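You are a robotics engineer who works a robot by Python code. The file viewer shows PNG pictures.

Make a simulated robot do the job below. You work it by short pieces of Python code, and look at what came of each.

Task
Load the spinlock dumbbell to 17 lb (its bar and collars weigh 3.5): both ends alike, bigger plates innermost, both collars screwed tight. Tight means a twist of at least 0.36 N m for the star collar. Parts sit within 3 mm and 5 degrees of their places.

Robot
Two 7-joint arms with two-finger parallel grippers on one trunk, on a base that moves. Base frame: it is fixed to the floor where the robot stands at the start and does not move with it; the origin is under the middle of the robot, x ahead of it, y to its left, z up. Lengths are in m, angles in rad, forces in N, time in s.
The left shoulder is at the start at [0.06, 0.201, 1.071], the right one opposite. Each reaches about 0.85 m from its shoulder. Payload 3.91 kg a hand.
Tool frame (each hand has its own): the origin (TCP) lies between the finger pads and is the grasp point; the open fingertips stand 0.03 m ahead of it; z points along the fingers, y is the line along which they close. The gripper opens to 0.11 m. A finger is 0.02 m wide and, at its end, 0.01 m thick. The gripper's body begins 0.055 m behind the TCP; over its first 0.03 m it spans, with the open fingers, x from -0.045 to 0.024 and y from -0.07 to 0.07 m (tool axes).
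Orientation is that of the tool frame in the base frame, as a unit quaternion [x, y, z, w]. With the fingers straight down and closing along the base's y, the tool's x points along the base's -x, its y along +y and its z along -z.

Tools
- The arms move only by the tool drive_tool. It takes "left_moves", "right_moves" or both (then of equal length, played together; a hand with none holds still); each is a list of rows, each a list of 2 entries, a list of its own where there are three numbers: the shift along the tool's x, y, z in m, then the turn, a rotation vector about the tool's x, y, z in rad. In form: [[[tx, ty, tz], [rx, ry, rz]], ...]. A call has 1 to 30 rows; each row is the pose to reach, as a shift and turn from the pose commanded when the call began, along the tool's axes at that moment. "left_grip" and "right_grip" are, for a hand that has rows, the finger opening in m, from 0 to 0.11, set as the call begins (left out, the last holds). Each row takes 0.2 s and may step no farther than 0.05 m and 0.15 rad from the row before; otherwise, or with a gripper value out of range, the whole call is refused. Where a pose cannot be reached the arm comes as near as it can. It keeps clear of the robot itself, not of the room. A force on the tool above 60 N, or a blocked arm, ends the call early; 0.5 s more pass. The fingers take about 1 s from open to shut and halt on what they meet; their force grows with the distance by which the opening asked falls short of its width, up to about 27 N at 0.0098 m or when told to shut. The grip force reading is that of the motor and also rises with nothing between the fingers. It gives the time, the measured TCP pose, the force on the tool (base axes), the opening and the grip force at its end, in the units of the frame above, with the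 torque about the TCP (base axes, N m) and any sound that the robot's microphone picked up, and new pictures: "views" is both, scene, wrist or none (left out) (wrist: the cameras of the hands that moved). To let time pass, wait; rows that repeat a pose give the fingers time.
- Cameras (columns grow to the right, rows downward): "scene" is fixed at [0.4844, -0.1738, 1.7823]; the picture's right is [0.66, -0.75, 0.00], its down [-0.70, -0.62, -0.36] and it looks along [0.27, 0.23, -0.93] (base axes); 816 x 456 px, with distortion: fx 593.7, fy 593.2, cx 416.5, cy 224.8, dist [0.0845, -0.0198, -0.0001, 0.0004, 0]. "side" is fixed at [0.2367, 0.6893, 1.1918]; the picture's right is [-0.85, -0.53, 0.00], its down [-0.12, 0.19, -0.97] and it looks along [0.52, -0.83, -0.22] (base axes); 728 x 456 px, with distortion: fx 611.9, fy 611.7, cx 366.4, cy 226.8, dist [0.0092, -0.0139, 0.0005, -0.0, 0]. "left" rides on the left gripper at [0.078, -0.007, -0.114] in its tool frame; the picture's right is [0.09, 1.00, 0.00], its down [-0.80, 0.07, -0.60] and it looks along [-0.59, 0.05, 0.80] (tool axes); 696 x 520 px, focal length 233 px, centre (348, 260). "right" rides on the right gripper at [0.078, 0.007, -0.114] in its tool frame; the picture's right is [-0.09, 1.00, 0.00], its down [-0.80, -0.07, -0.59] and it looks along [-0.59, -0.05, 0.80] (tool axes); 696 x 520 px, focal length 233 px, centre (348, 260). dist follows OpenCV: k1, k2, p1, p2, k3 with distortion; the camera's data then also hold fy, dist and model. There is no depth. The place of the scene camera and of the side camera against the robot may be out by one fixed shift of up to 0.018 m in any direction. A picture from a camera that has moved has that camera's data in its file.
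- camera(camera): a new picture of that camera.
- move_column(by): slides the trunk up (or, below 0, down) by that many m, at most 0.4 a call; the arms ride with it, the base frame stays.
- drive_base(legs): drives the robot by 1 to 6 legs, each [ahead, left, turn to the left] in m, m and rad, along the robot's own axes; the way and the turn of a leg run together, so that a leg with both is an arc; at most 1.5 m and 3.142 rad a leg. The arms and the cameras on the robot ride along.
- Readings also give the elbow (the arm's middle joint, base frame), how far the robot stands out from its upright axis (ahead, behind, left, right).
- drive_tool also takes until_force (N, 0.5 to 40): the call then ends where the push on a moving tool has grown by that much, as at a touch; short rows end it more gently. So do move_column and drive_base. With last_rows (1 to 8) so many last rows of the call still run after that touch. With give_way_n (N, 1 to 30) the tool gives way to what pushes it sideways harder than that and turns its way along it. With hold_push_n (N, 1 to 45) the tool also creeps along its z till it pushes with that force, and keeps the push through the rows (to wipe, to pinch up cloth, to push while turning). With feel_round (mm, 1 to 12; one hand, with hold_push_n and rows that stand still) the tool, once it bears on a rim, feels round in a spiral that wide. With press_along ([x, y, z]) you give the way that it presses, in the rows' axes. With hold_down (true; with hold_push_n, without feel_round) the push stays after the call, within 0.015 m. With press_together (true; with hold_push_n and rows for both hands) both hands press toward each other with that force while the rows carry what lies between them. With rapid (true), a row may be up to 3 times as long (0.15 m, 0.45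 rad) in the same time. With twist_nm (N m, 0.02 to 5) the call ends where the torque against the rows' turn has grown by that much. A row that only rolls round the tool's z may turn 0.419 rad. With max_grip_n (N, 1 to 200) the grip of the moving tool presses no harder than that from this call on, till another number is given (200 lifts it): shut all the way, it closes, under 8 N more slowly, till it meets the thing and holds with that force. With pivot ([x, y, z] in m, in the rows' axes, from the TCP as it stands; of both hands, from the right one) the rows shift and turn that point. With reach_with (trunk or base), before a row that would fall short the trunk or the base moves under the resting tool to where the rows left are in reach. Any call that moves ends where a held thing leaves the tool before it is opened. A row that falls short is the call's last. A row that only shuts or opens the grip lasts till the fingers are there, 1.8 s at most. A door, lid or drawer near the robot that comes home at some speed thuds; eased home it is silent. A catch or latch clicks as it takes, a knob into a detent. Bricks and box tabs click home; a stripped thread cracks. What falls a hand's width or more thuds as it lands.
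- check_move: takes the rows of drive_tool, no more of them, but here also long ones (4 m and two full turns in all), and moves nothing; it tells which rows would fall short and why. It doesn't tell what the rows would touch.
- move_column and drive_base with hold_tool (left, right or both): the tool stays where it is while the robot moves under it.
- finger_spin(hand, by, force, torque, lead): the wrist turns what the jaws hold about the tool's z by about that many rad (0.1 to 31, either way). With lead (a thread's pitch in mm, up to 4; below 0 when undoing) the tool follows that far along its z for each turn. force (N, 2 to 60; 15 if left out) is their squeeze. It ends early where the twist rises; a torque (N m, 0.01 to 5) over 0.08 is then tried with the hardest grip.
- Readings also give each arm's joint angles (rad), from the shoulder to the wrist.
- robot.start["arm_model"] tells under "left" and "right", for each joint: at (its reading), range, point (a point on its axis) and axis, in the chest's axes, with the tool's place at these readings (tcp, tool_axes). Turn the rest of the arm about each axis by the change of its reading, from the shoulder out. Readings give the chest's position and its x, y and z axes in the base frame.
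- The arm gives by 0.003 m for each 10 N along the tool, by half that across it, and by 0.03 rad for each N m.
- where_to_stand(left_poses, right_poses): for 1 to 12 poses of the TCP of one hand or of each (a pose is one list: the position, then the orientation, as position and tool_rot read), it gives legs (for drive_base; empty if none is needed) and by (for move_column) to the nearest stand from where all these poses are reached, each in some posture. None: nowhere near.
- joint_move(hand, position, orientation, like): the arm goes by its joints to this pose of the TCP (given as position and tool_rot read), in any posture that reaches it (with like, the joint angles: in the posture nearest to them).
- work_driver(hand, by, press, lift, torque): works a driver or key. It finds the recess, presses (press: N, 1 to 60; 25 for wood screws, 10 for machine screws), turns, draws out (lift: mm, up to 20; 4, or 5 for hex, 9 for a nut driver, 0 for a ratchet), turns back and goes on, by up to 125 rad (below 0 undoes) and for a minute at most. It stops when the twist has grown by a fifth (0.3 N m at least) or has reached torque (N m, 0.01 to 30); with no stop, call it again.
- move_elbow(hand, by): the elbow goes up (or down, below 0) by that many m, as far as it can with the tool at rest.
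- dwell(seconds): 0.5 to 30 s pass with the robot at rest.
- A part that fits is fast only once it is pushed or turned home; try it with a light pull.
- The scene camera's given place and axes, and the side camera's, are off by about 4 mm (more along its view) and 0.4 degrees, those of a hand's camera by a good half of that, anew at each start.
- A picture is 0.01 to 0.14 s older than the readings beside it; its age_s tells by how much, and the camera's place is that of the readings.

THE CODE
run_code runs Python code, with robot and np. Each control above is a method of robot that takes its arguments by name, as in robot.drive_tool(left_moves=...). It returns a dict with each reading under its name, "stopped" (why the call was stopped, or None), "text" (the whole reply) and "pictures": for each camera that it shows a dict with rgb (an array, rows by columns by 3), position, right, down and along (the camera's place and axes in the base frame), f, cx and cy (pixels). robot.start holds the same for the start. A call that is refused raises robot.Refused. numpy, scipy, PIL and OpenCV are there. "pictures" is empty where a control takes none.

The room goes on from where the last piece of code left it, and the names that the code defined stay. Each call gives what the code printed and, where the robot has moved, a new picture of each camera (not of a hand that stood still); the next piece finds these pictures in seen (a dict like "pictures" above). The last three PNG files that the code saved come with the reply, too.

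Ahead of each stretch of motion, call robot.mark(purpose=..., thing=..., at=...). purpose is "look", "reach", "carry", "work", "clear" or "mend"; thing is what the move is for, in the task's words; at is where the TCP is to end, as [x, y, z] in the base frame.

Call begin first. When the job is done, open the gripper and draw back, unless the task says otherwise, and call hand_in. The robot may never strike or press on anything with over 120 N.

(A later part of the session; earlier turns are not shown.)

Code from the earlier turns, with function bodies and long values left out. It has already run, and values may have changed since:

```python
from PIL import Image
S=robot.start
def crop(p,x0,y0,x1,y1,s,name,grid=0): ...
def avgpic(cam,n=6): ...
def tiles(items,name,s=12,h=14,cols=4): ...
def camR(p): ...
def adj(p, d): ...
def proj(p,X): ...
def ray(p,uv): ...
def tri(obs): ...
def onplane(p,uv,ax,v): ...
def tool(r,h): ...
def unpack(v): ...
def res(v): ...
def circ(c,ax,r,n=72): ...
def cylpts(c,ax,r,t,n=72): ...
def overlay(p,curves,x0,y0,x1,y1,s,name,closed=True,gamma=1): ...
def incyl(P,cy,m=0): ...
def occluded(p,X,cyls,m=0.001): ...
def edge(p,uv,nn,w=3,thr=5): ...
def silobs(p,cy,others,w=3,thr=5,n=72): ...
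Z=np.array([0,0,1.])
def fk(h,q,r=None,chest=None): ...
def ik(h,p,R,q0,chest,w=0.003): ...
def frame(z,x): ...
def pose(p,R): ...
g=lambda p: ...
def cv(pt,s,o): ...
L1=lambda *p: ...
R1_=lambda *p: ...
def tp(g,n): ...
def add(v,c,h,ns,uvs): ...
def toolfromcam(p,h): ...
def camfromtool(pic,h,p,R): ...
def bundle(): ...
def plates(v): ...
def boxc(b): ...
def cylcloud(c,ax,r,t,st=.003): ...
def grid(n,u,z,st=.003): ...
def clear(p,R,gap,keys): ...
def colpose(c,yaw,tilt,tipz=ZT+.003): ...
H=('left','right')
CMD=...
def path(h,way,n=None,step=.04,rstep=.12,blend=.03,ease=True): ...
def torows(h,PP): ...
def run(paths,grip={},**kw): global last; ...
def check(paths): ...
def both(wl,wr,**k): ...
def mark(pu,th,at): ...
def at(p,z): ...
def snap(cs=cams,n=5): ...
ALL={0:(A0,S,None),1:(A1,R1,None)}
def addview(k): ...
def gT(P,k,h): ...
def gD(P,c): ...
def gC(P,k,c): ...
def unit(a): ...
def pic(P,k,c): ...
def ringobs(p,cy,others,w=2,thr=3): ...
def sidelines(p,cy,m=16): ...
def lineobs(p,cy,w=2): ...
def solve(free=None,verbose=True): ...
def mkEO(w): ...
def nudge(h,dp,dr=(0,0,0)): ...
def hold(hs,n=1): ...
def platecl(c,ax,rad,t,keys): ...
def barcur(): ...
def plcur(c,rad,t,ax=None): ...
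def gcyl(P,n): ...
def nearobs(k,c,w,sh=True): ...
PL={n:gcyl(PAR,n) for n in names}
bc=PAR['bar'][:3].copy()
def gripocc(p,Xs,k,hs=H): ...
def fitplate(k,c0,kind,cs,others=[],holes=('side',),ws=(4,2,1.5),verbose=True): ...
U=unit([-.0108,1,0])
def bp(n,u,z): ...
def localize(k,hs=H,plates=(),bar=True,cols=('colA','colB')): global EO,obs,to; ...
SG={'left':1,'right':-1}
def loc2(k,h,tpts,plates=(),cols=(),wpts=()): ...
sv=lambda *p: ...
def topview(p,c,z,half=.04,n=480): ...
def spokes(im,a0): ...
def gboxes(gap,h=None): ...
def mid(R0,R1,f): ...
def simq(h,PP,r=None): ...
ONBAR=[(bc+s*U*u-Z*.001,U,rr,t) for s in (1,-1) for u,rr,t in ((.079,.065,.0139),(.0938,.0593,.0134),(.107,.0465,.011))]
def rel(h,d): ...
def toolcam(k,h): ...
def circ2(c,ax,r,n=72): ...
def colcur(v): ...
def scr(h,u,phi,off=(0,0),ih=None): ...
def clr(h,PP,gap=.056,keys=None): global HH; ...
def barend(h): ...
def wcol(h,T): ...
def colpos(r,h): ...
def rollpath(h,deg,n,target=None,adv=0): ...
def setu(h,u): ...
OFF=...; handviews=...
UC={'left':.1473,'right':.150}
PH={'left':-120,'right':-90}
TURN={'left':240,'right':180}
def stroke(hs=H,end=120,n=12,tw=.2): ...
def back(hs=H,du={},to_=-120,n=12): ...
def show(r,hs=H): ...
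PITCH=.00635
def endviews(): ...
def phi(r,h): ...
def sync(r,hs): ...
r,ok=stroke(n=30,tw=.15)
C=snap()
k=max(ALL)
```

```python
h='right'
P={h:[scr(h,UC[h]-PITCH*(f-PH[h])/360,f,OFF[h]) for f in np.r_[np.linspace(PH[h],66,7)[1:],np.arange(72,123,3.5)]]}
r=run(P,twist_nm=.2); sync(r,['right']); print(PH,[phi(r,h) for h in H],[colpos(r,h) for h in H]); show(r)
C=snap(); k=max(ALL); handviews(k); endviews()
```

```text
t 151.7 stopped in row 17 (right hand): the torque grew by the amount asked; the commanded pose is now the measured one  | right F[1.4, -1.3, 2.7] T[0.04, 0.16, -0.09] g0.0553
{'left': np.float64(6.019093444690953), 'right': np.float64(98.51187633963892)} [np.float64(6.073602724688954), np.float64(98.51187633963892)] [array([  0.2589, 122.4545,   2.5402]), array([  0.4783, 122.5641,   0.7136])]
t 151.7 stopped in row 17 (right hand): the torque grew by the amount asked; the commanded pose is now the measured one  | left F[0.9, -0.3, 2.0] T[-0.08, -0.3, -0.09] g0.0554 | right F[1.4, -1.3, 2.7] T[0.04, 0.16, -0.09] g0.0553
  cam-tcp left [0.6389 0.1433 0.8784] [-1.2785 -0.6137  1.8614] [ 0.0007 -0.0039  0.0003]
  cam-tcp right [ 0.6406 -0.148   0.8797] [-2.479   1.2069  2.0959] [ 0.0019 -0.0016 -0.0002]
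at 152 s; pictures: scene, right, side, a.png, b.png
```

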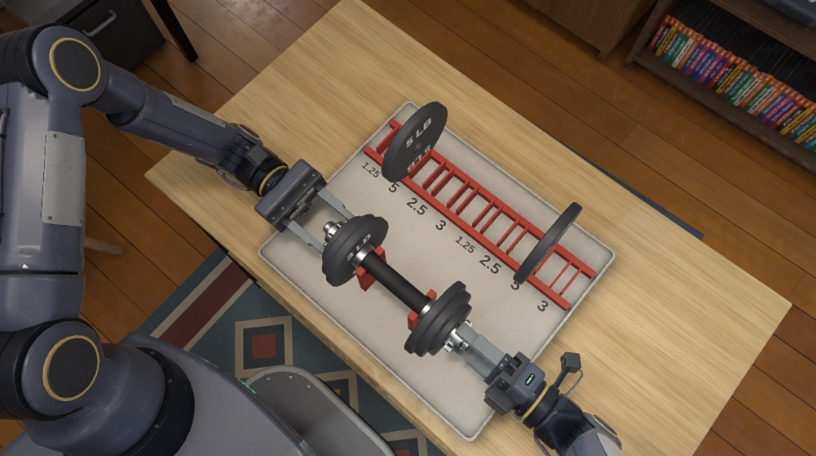

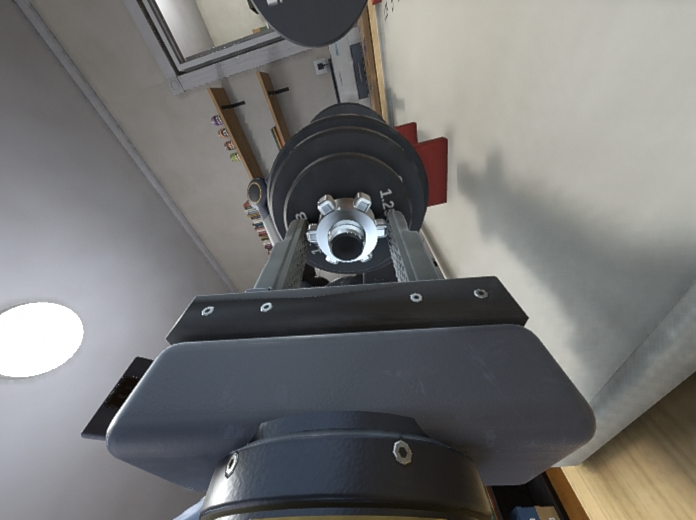

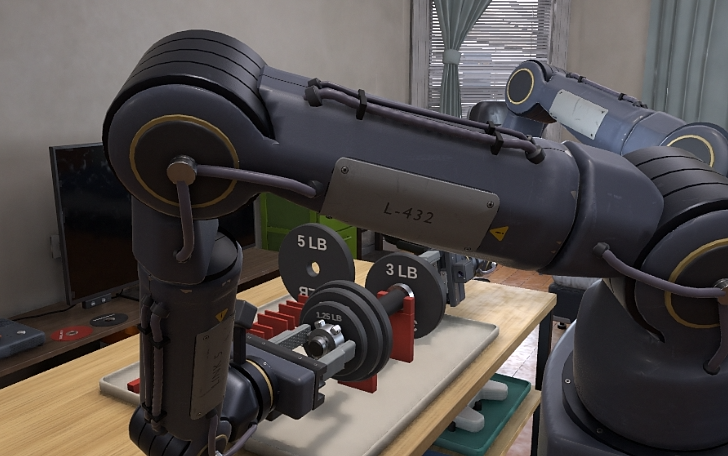

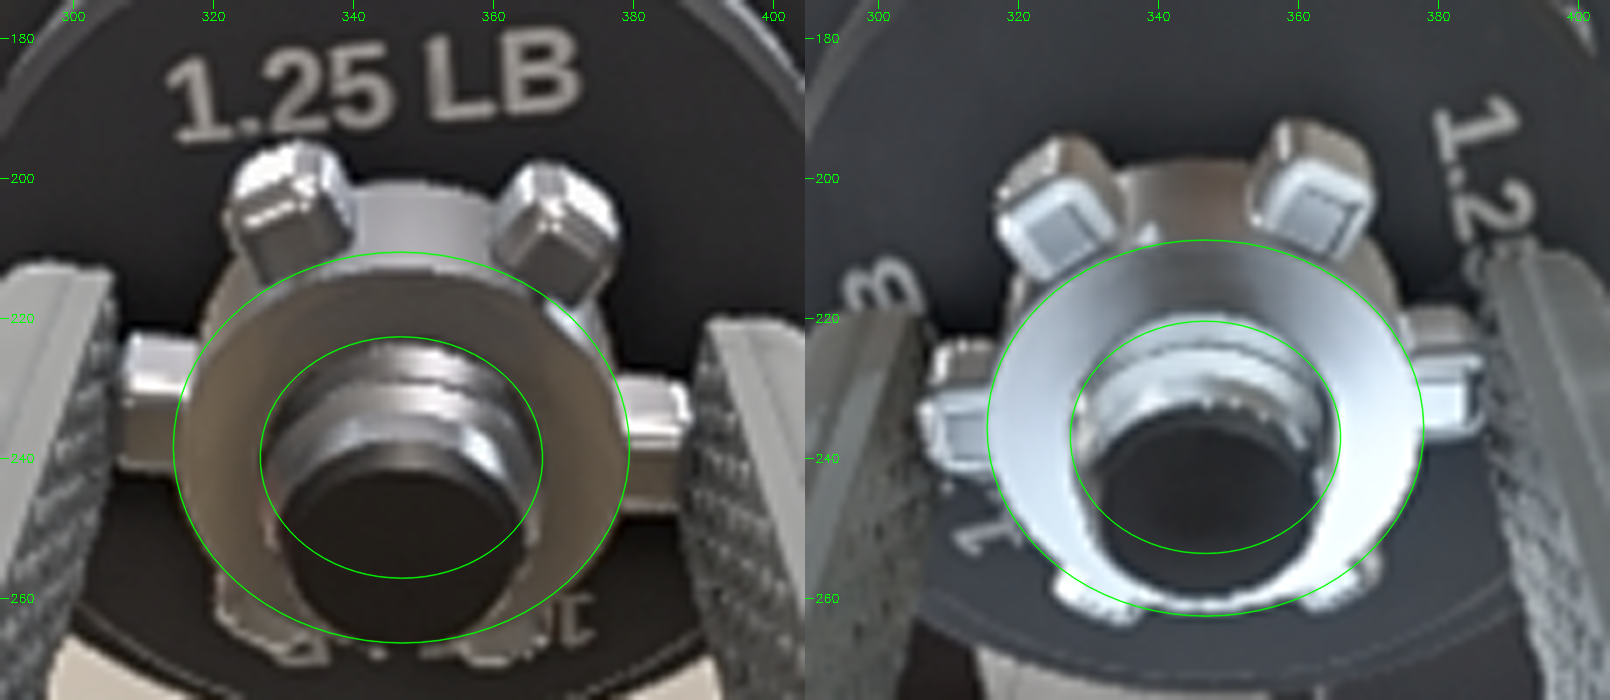

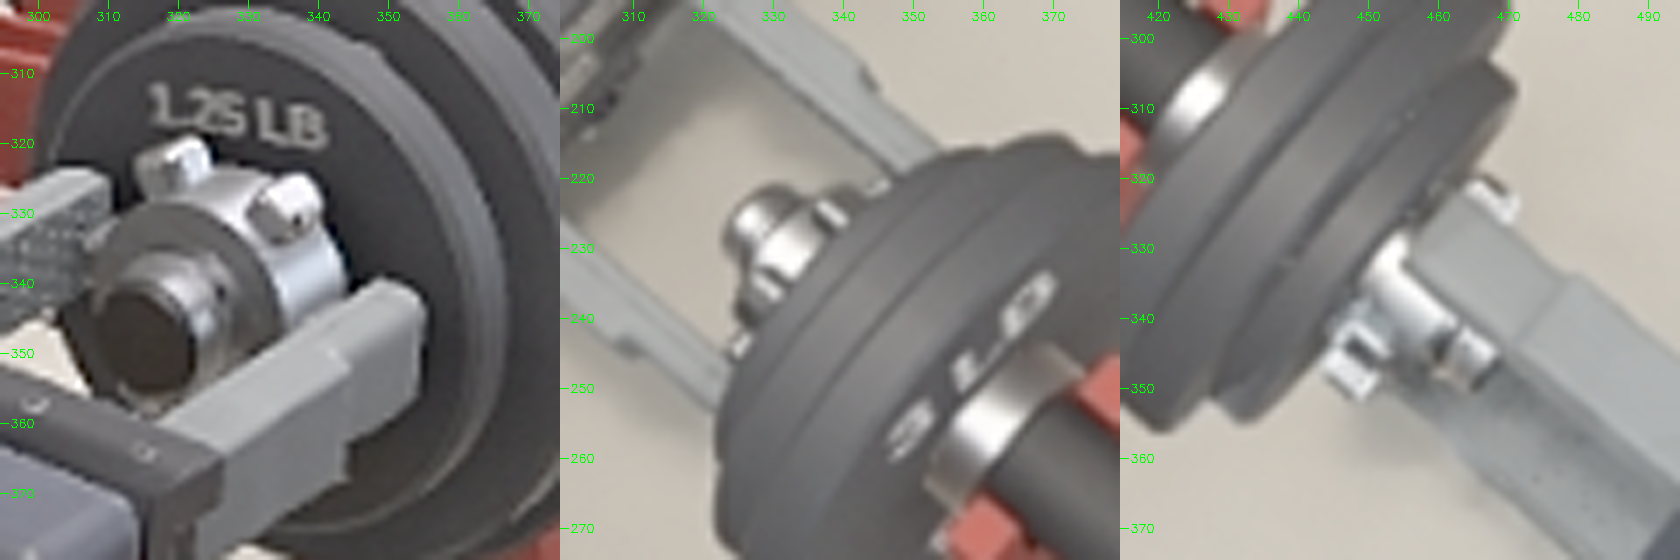

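```python
def tw(r,h): return SG[h]*float(np.array(r[h+'_ft_torque'])@U)
def tighten(d):
    P={h:[scr(h,UC[h]-PITCH*d[h]*x/360,PH[h]+d[h]*x,OFF[h]) for x in (.33,.67,1)] for h in H}
    r=run(P)
    for h in H: UC[h]-=PITCH*d[h]/360; PH[h]+=d[h]
    print('   twist',[round(tw(r,h),2) for h in H],'phi',[round(phi(r,h),1) for h in H]); return r
r=tighten({'left':2.,'right':2.})
for i in range(6):
    t=[tw(r,h) for h in H]
    if min(t)>.62 or max(t)>.9: break
    r=tighten({h:float(np.clip((.8-x)*4,0.3,2.5)) for h,x in zip(H,t)})
C=snap(); k=max(ALL); handviews(k); endviews()
```

```text
t 152.5   | left F[-1.2, -0.8, -1.3] T[0.01, 0.53, -0.01] g0.0554 | right F[-0.6, 1.0, 1.1] T[-0.03, -0.62, 0.02] g0.0553
   twist [0.53, 0.62] phi [np.float64(6.2), np.float64(99.1)]
t 153.3   | left F[0.0, -2.5, -1.2] T[0.04, 0.59, -0.05] g0.0554 | right F[-1.9, 1.2, 2.8] T[0.0, -0.68, 0.0] g0.0554
   twist [0.59, 0.68] phi [np.float64(7.3), np.float64(99.6)]
t 154.2   | left F[-3.2, -0.8, 0.5] T[0.08, 0.66, 0.01] g0.0554 | right F[-0.1, 1.5, 0.6] T[-0.03, -0.77, -0.03] g0.0557
   twist [0.66, 0.77] phi [np.float64(8.0), np.float64(100.2)]
  cam-tcp left [0.6403 0.1434 0.8772] [ 0.1156 -0.3912  0.665 ] [-0.0007  0.0317  0.0006]
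  cam-tcp right [ 0.6415 -0.1499  0.8785] [-1.5106 -0.7094  0.9422] [ 0.0028 -0.0248  0.0004]
at 154 s; pictures: scene, side, a.png, b.png
```

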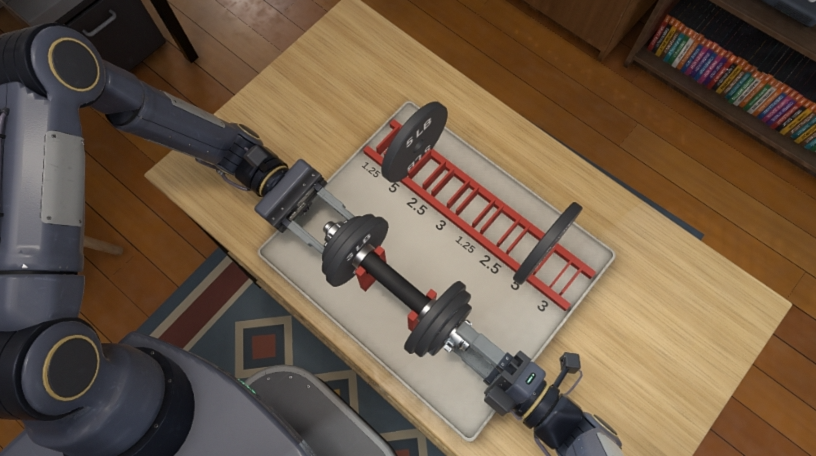

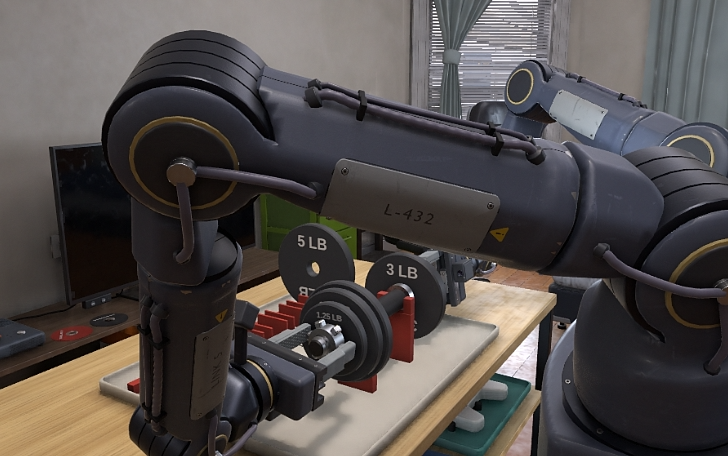

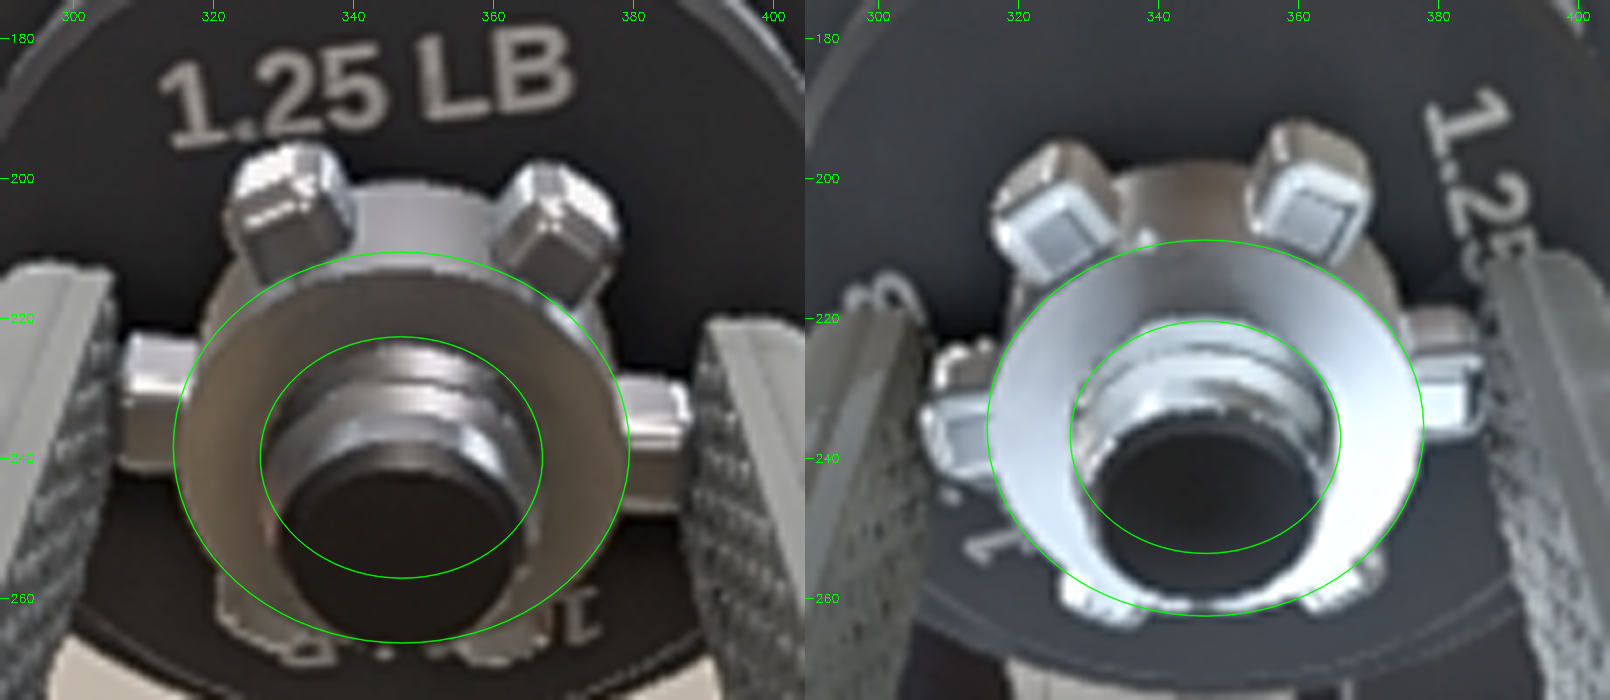

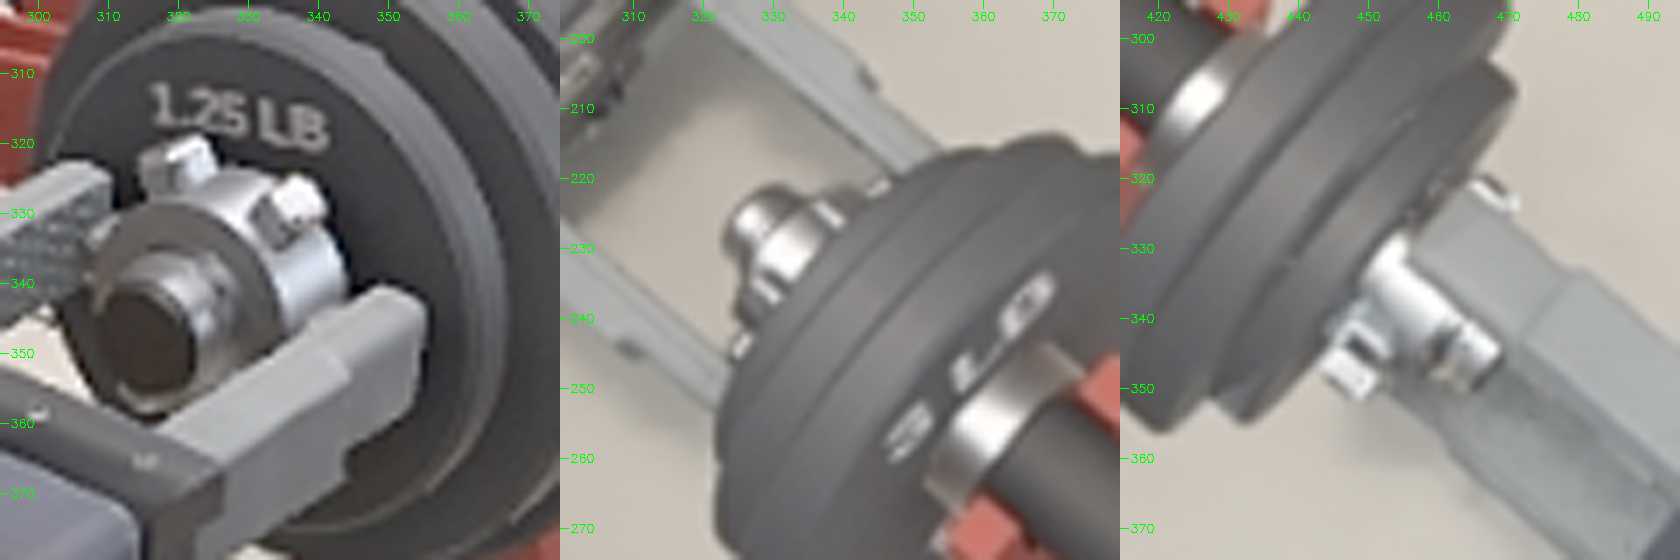

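```python
END={h:CMD[h][0]+SG[h]*U*.10+Z*.06 for h in H}
mark('clear','dumbbell',END['left'])
r=run(hold(H),{'left':.08,'right':.08})
r=run(both(*[[(CMD[h][0]+SG[h]*U*.05,CMD[h][1]),(END[h],CMD[h][1])] for h in H],step=.022,blend=.015))
C=snap(); k=max(ALL)
cur=[cylpts(*c)[j:j+72] for c in ONBAR+[PL['5a'],PL['5b']]+[(bc+s*U*.122,U,.021,.018) for s in (1,-1)] for j in (0,72)]
overlay(C['scene'],cur,305,195,490,375,7,'a.png',gamma=.6); crop(g(C['scene']),305,195,490,375,7,'b.png'); crop(g(C['side']),280,240,460,400,7,'c.png')
```

```text
t 155.0   | left F[0.3, 1.0, -0.5] T[0.02, -0.02, 0.01] g0.0805 | right F[-0.2, 0.4, 0.6] T[0.02, 0.01, -0.03] g0.0802
t 157.1   | left F[-0.1, -0.6, 0.1] T[-0.01, -0.01, -0.02] g0.0805 | right F[0.7, -0.4, -0.2] T[-0.01, -0.01, 0.02] g0.0802
  cam-tcp left [0.6378 0.2429 0.9373] [-1.2939 -0.8825  0.7439] [-0.0019  0.0091  0.0001]
  cam-tcp right [ 0.6441 -0.2507  0.9375] [-0.0132 -1.5529 -0.0311] [ 0.0012 -0.0024 -0.0013]
at 157 s; pictures: scene, right, left, side, a.png, b.png, c.png
```

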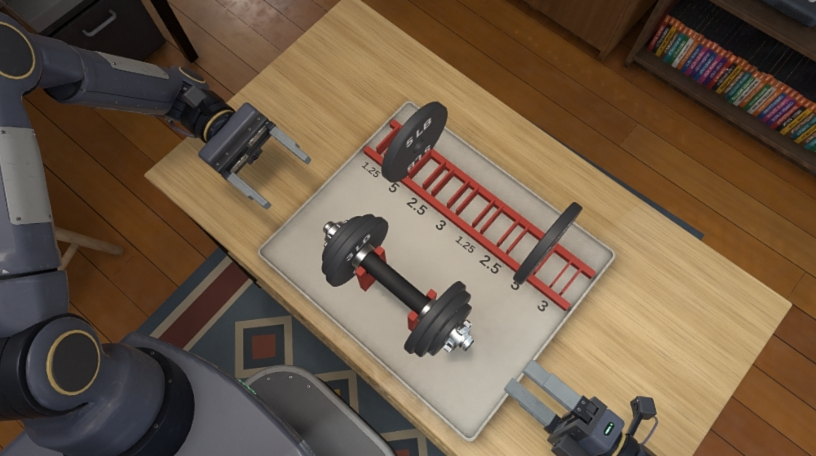

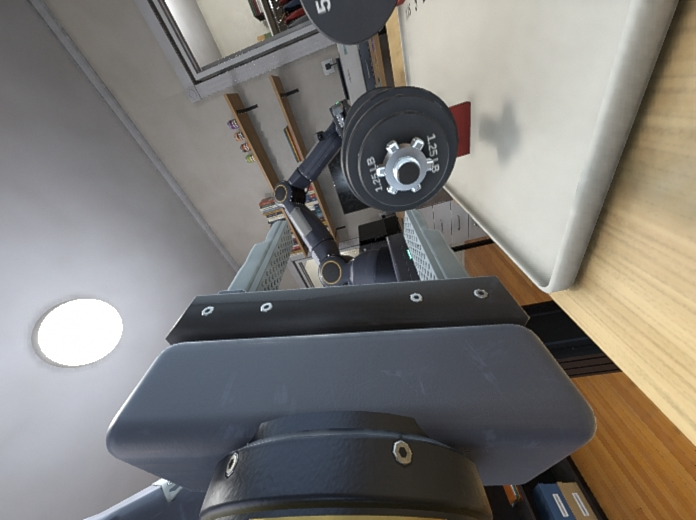

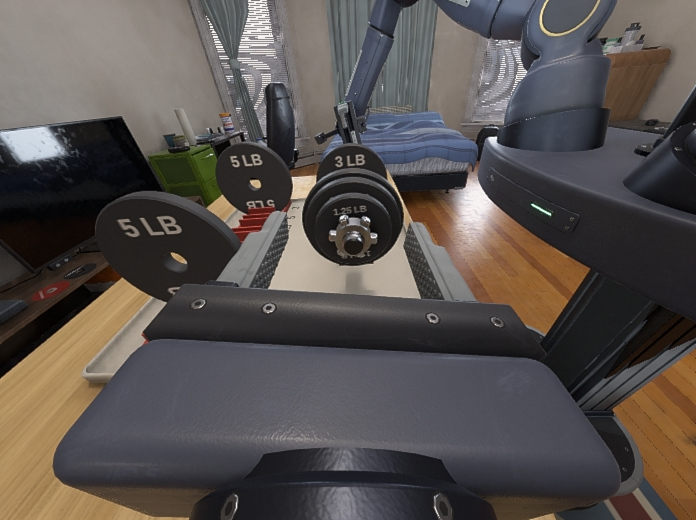

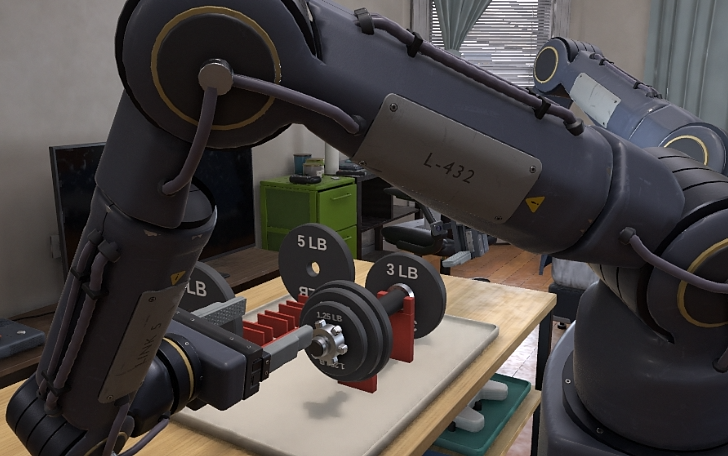

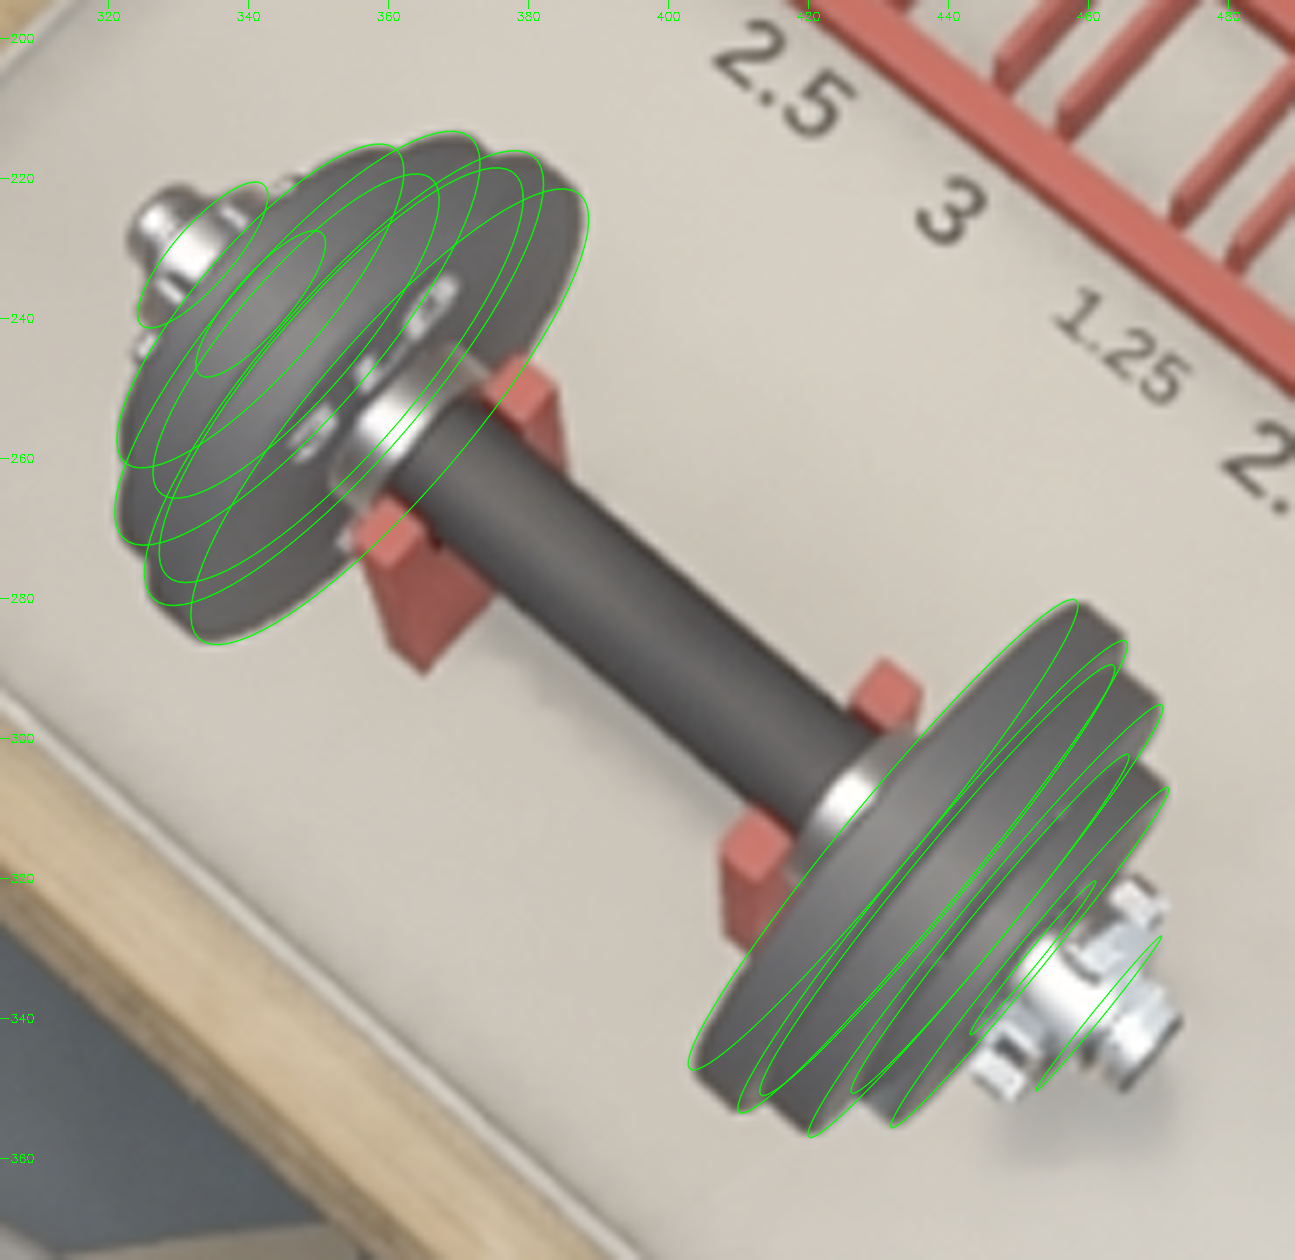

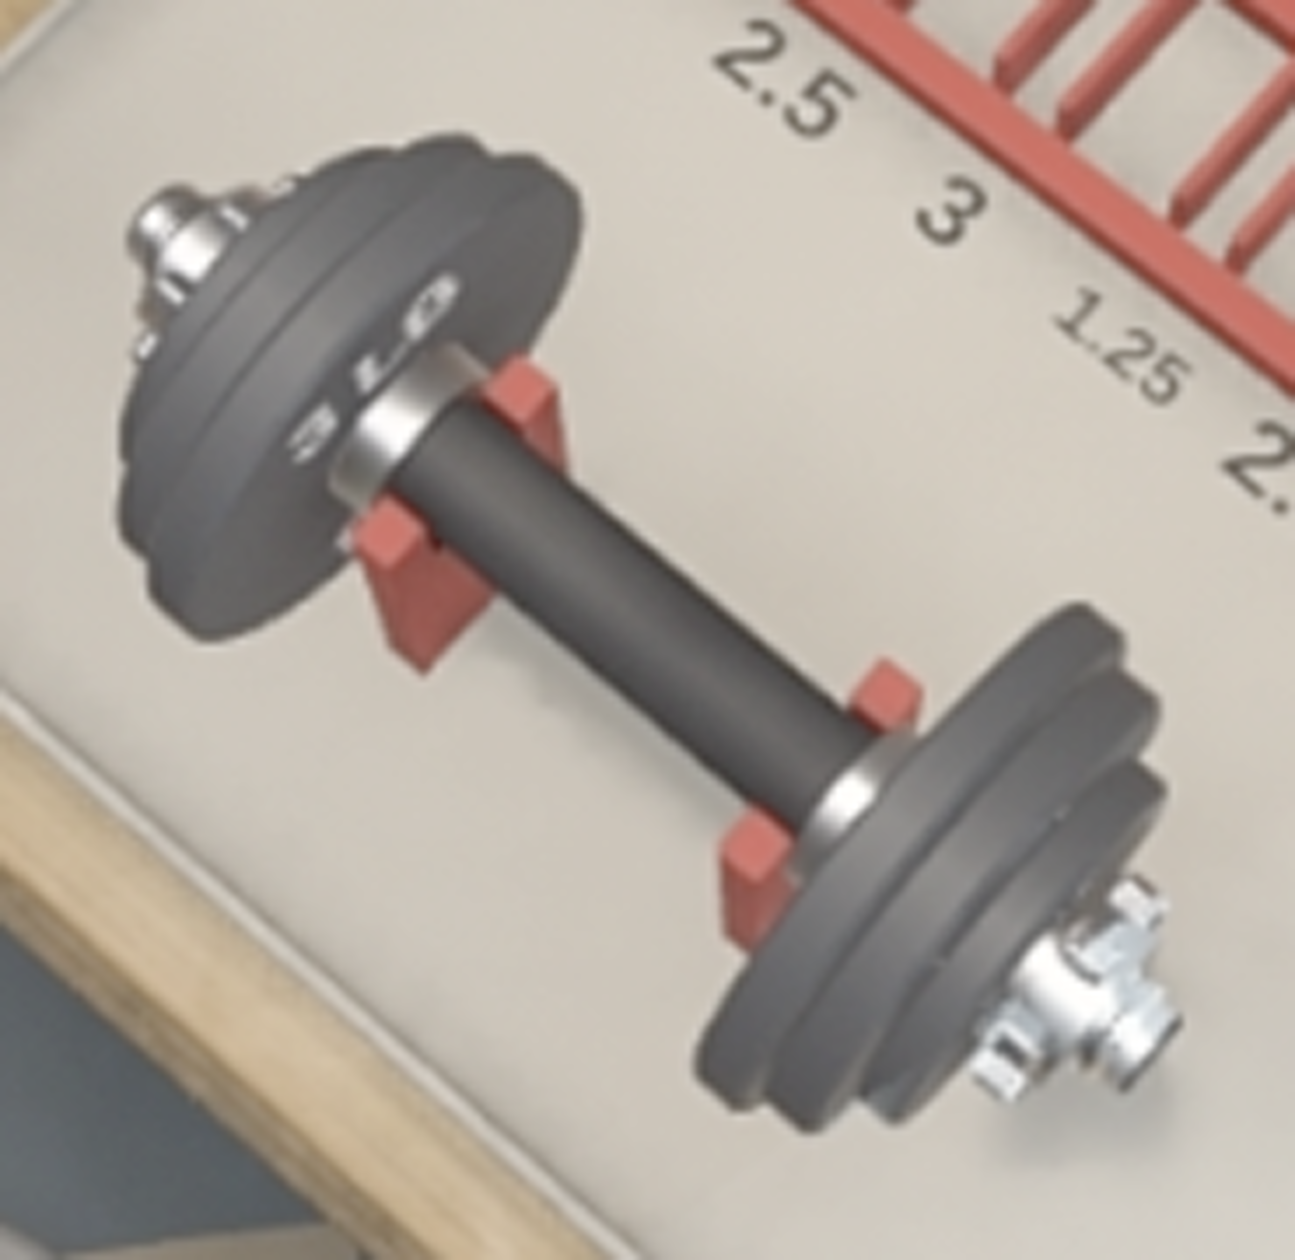

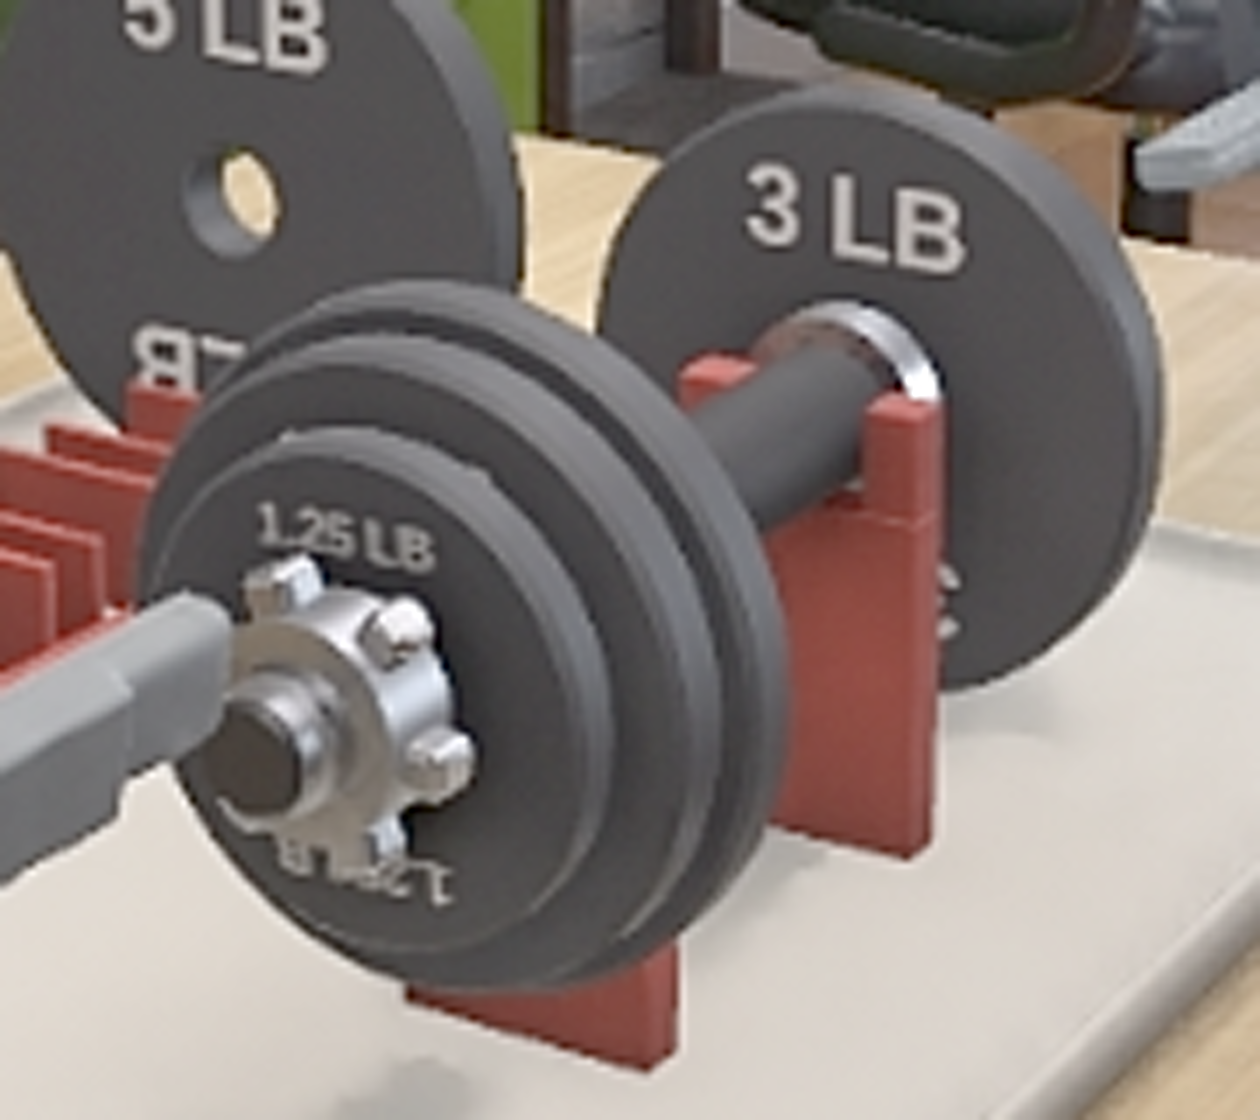

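Request:
hand_in()

```text
Handed in.
```

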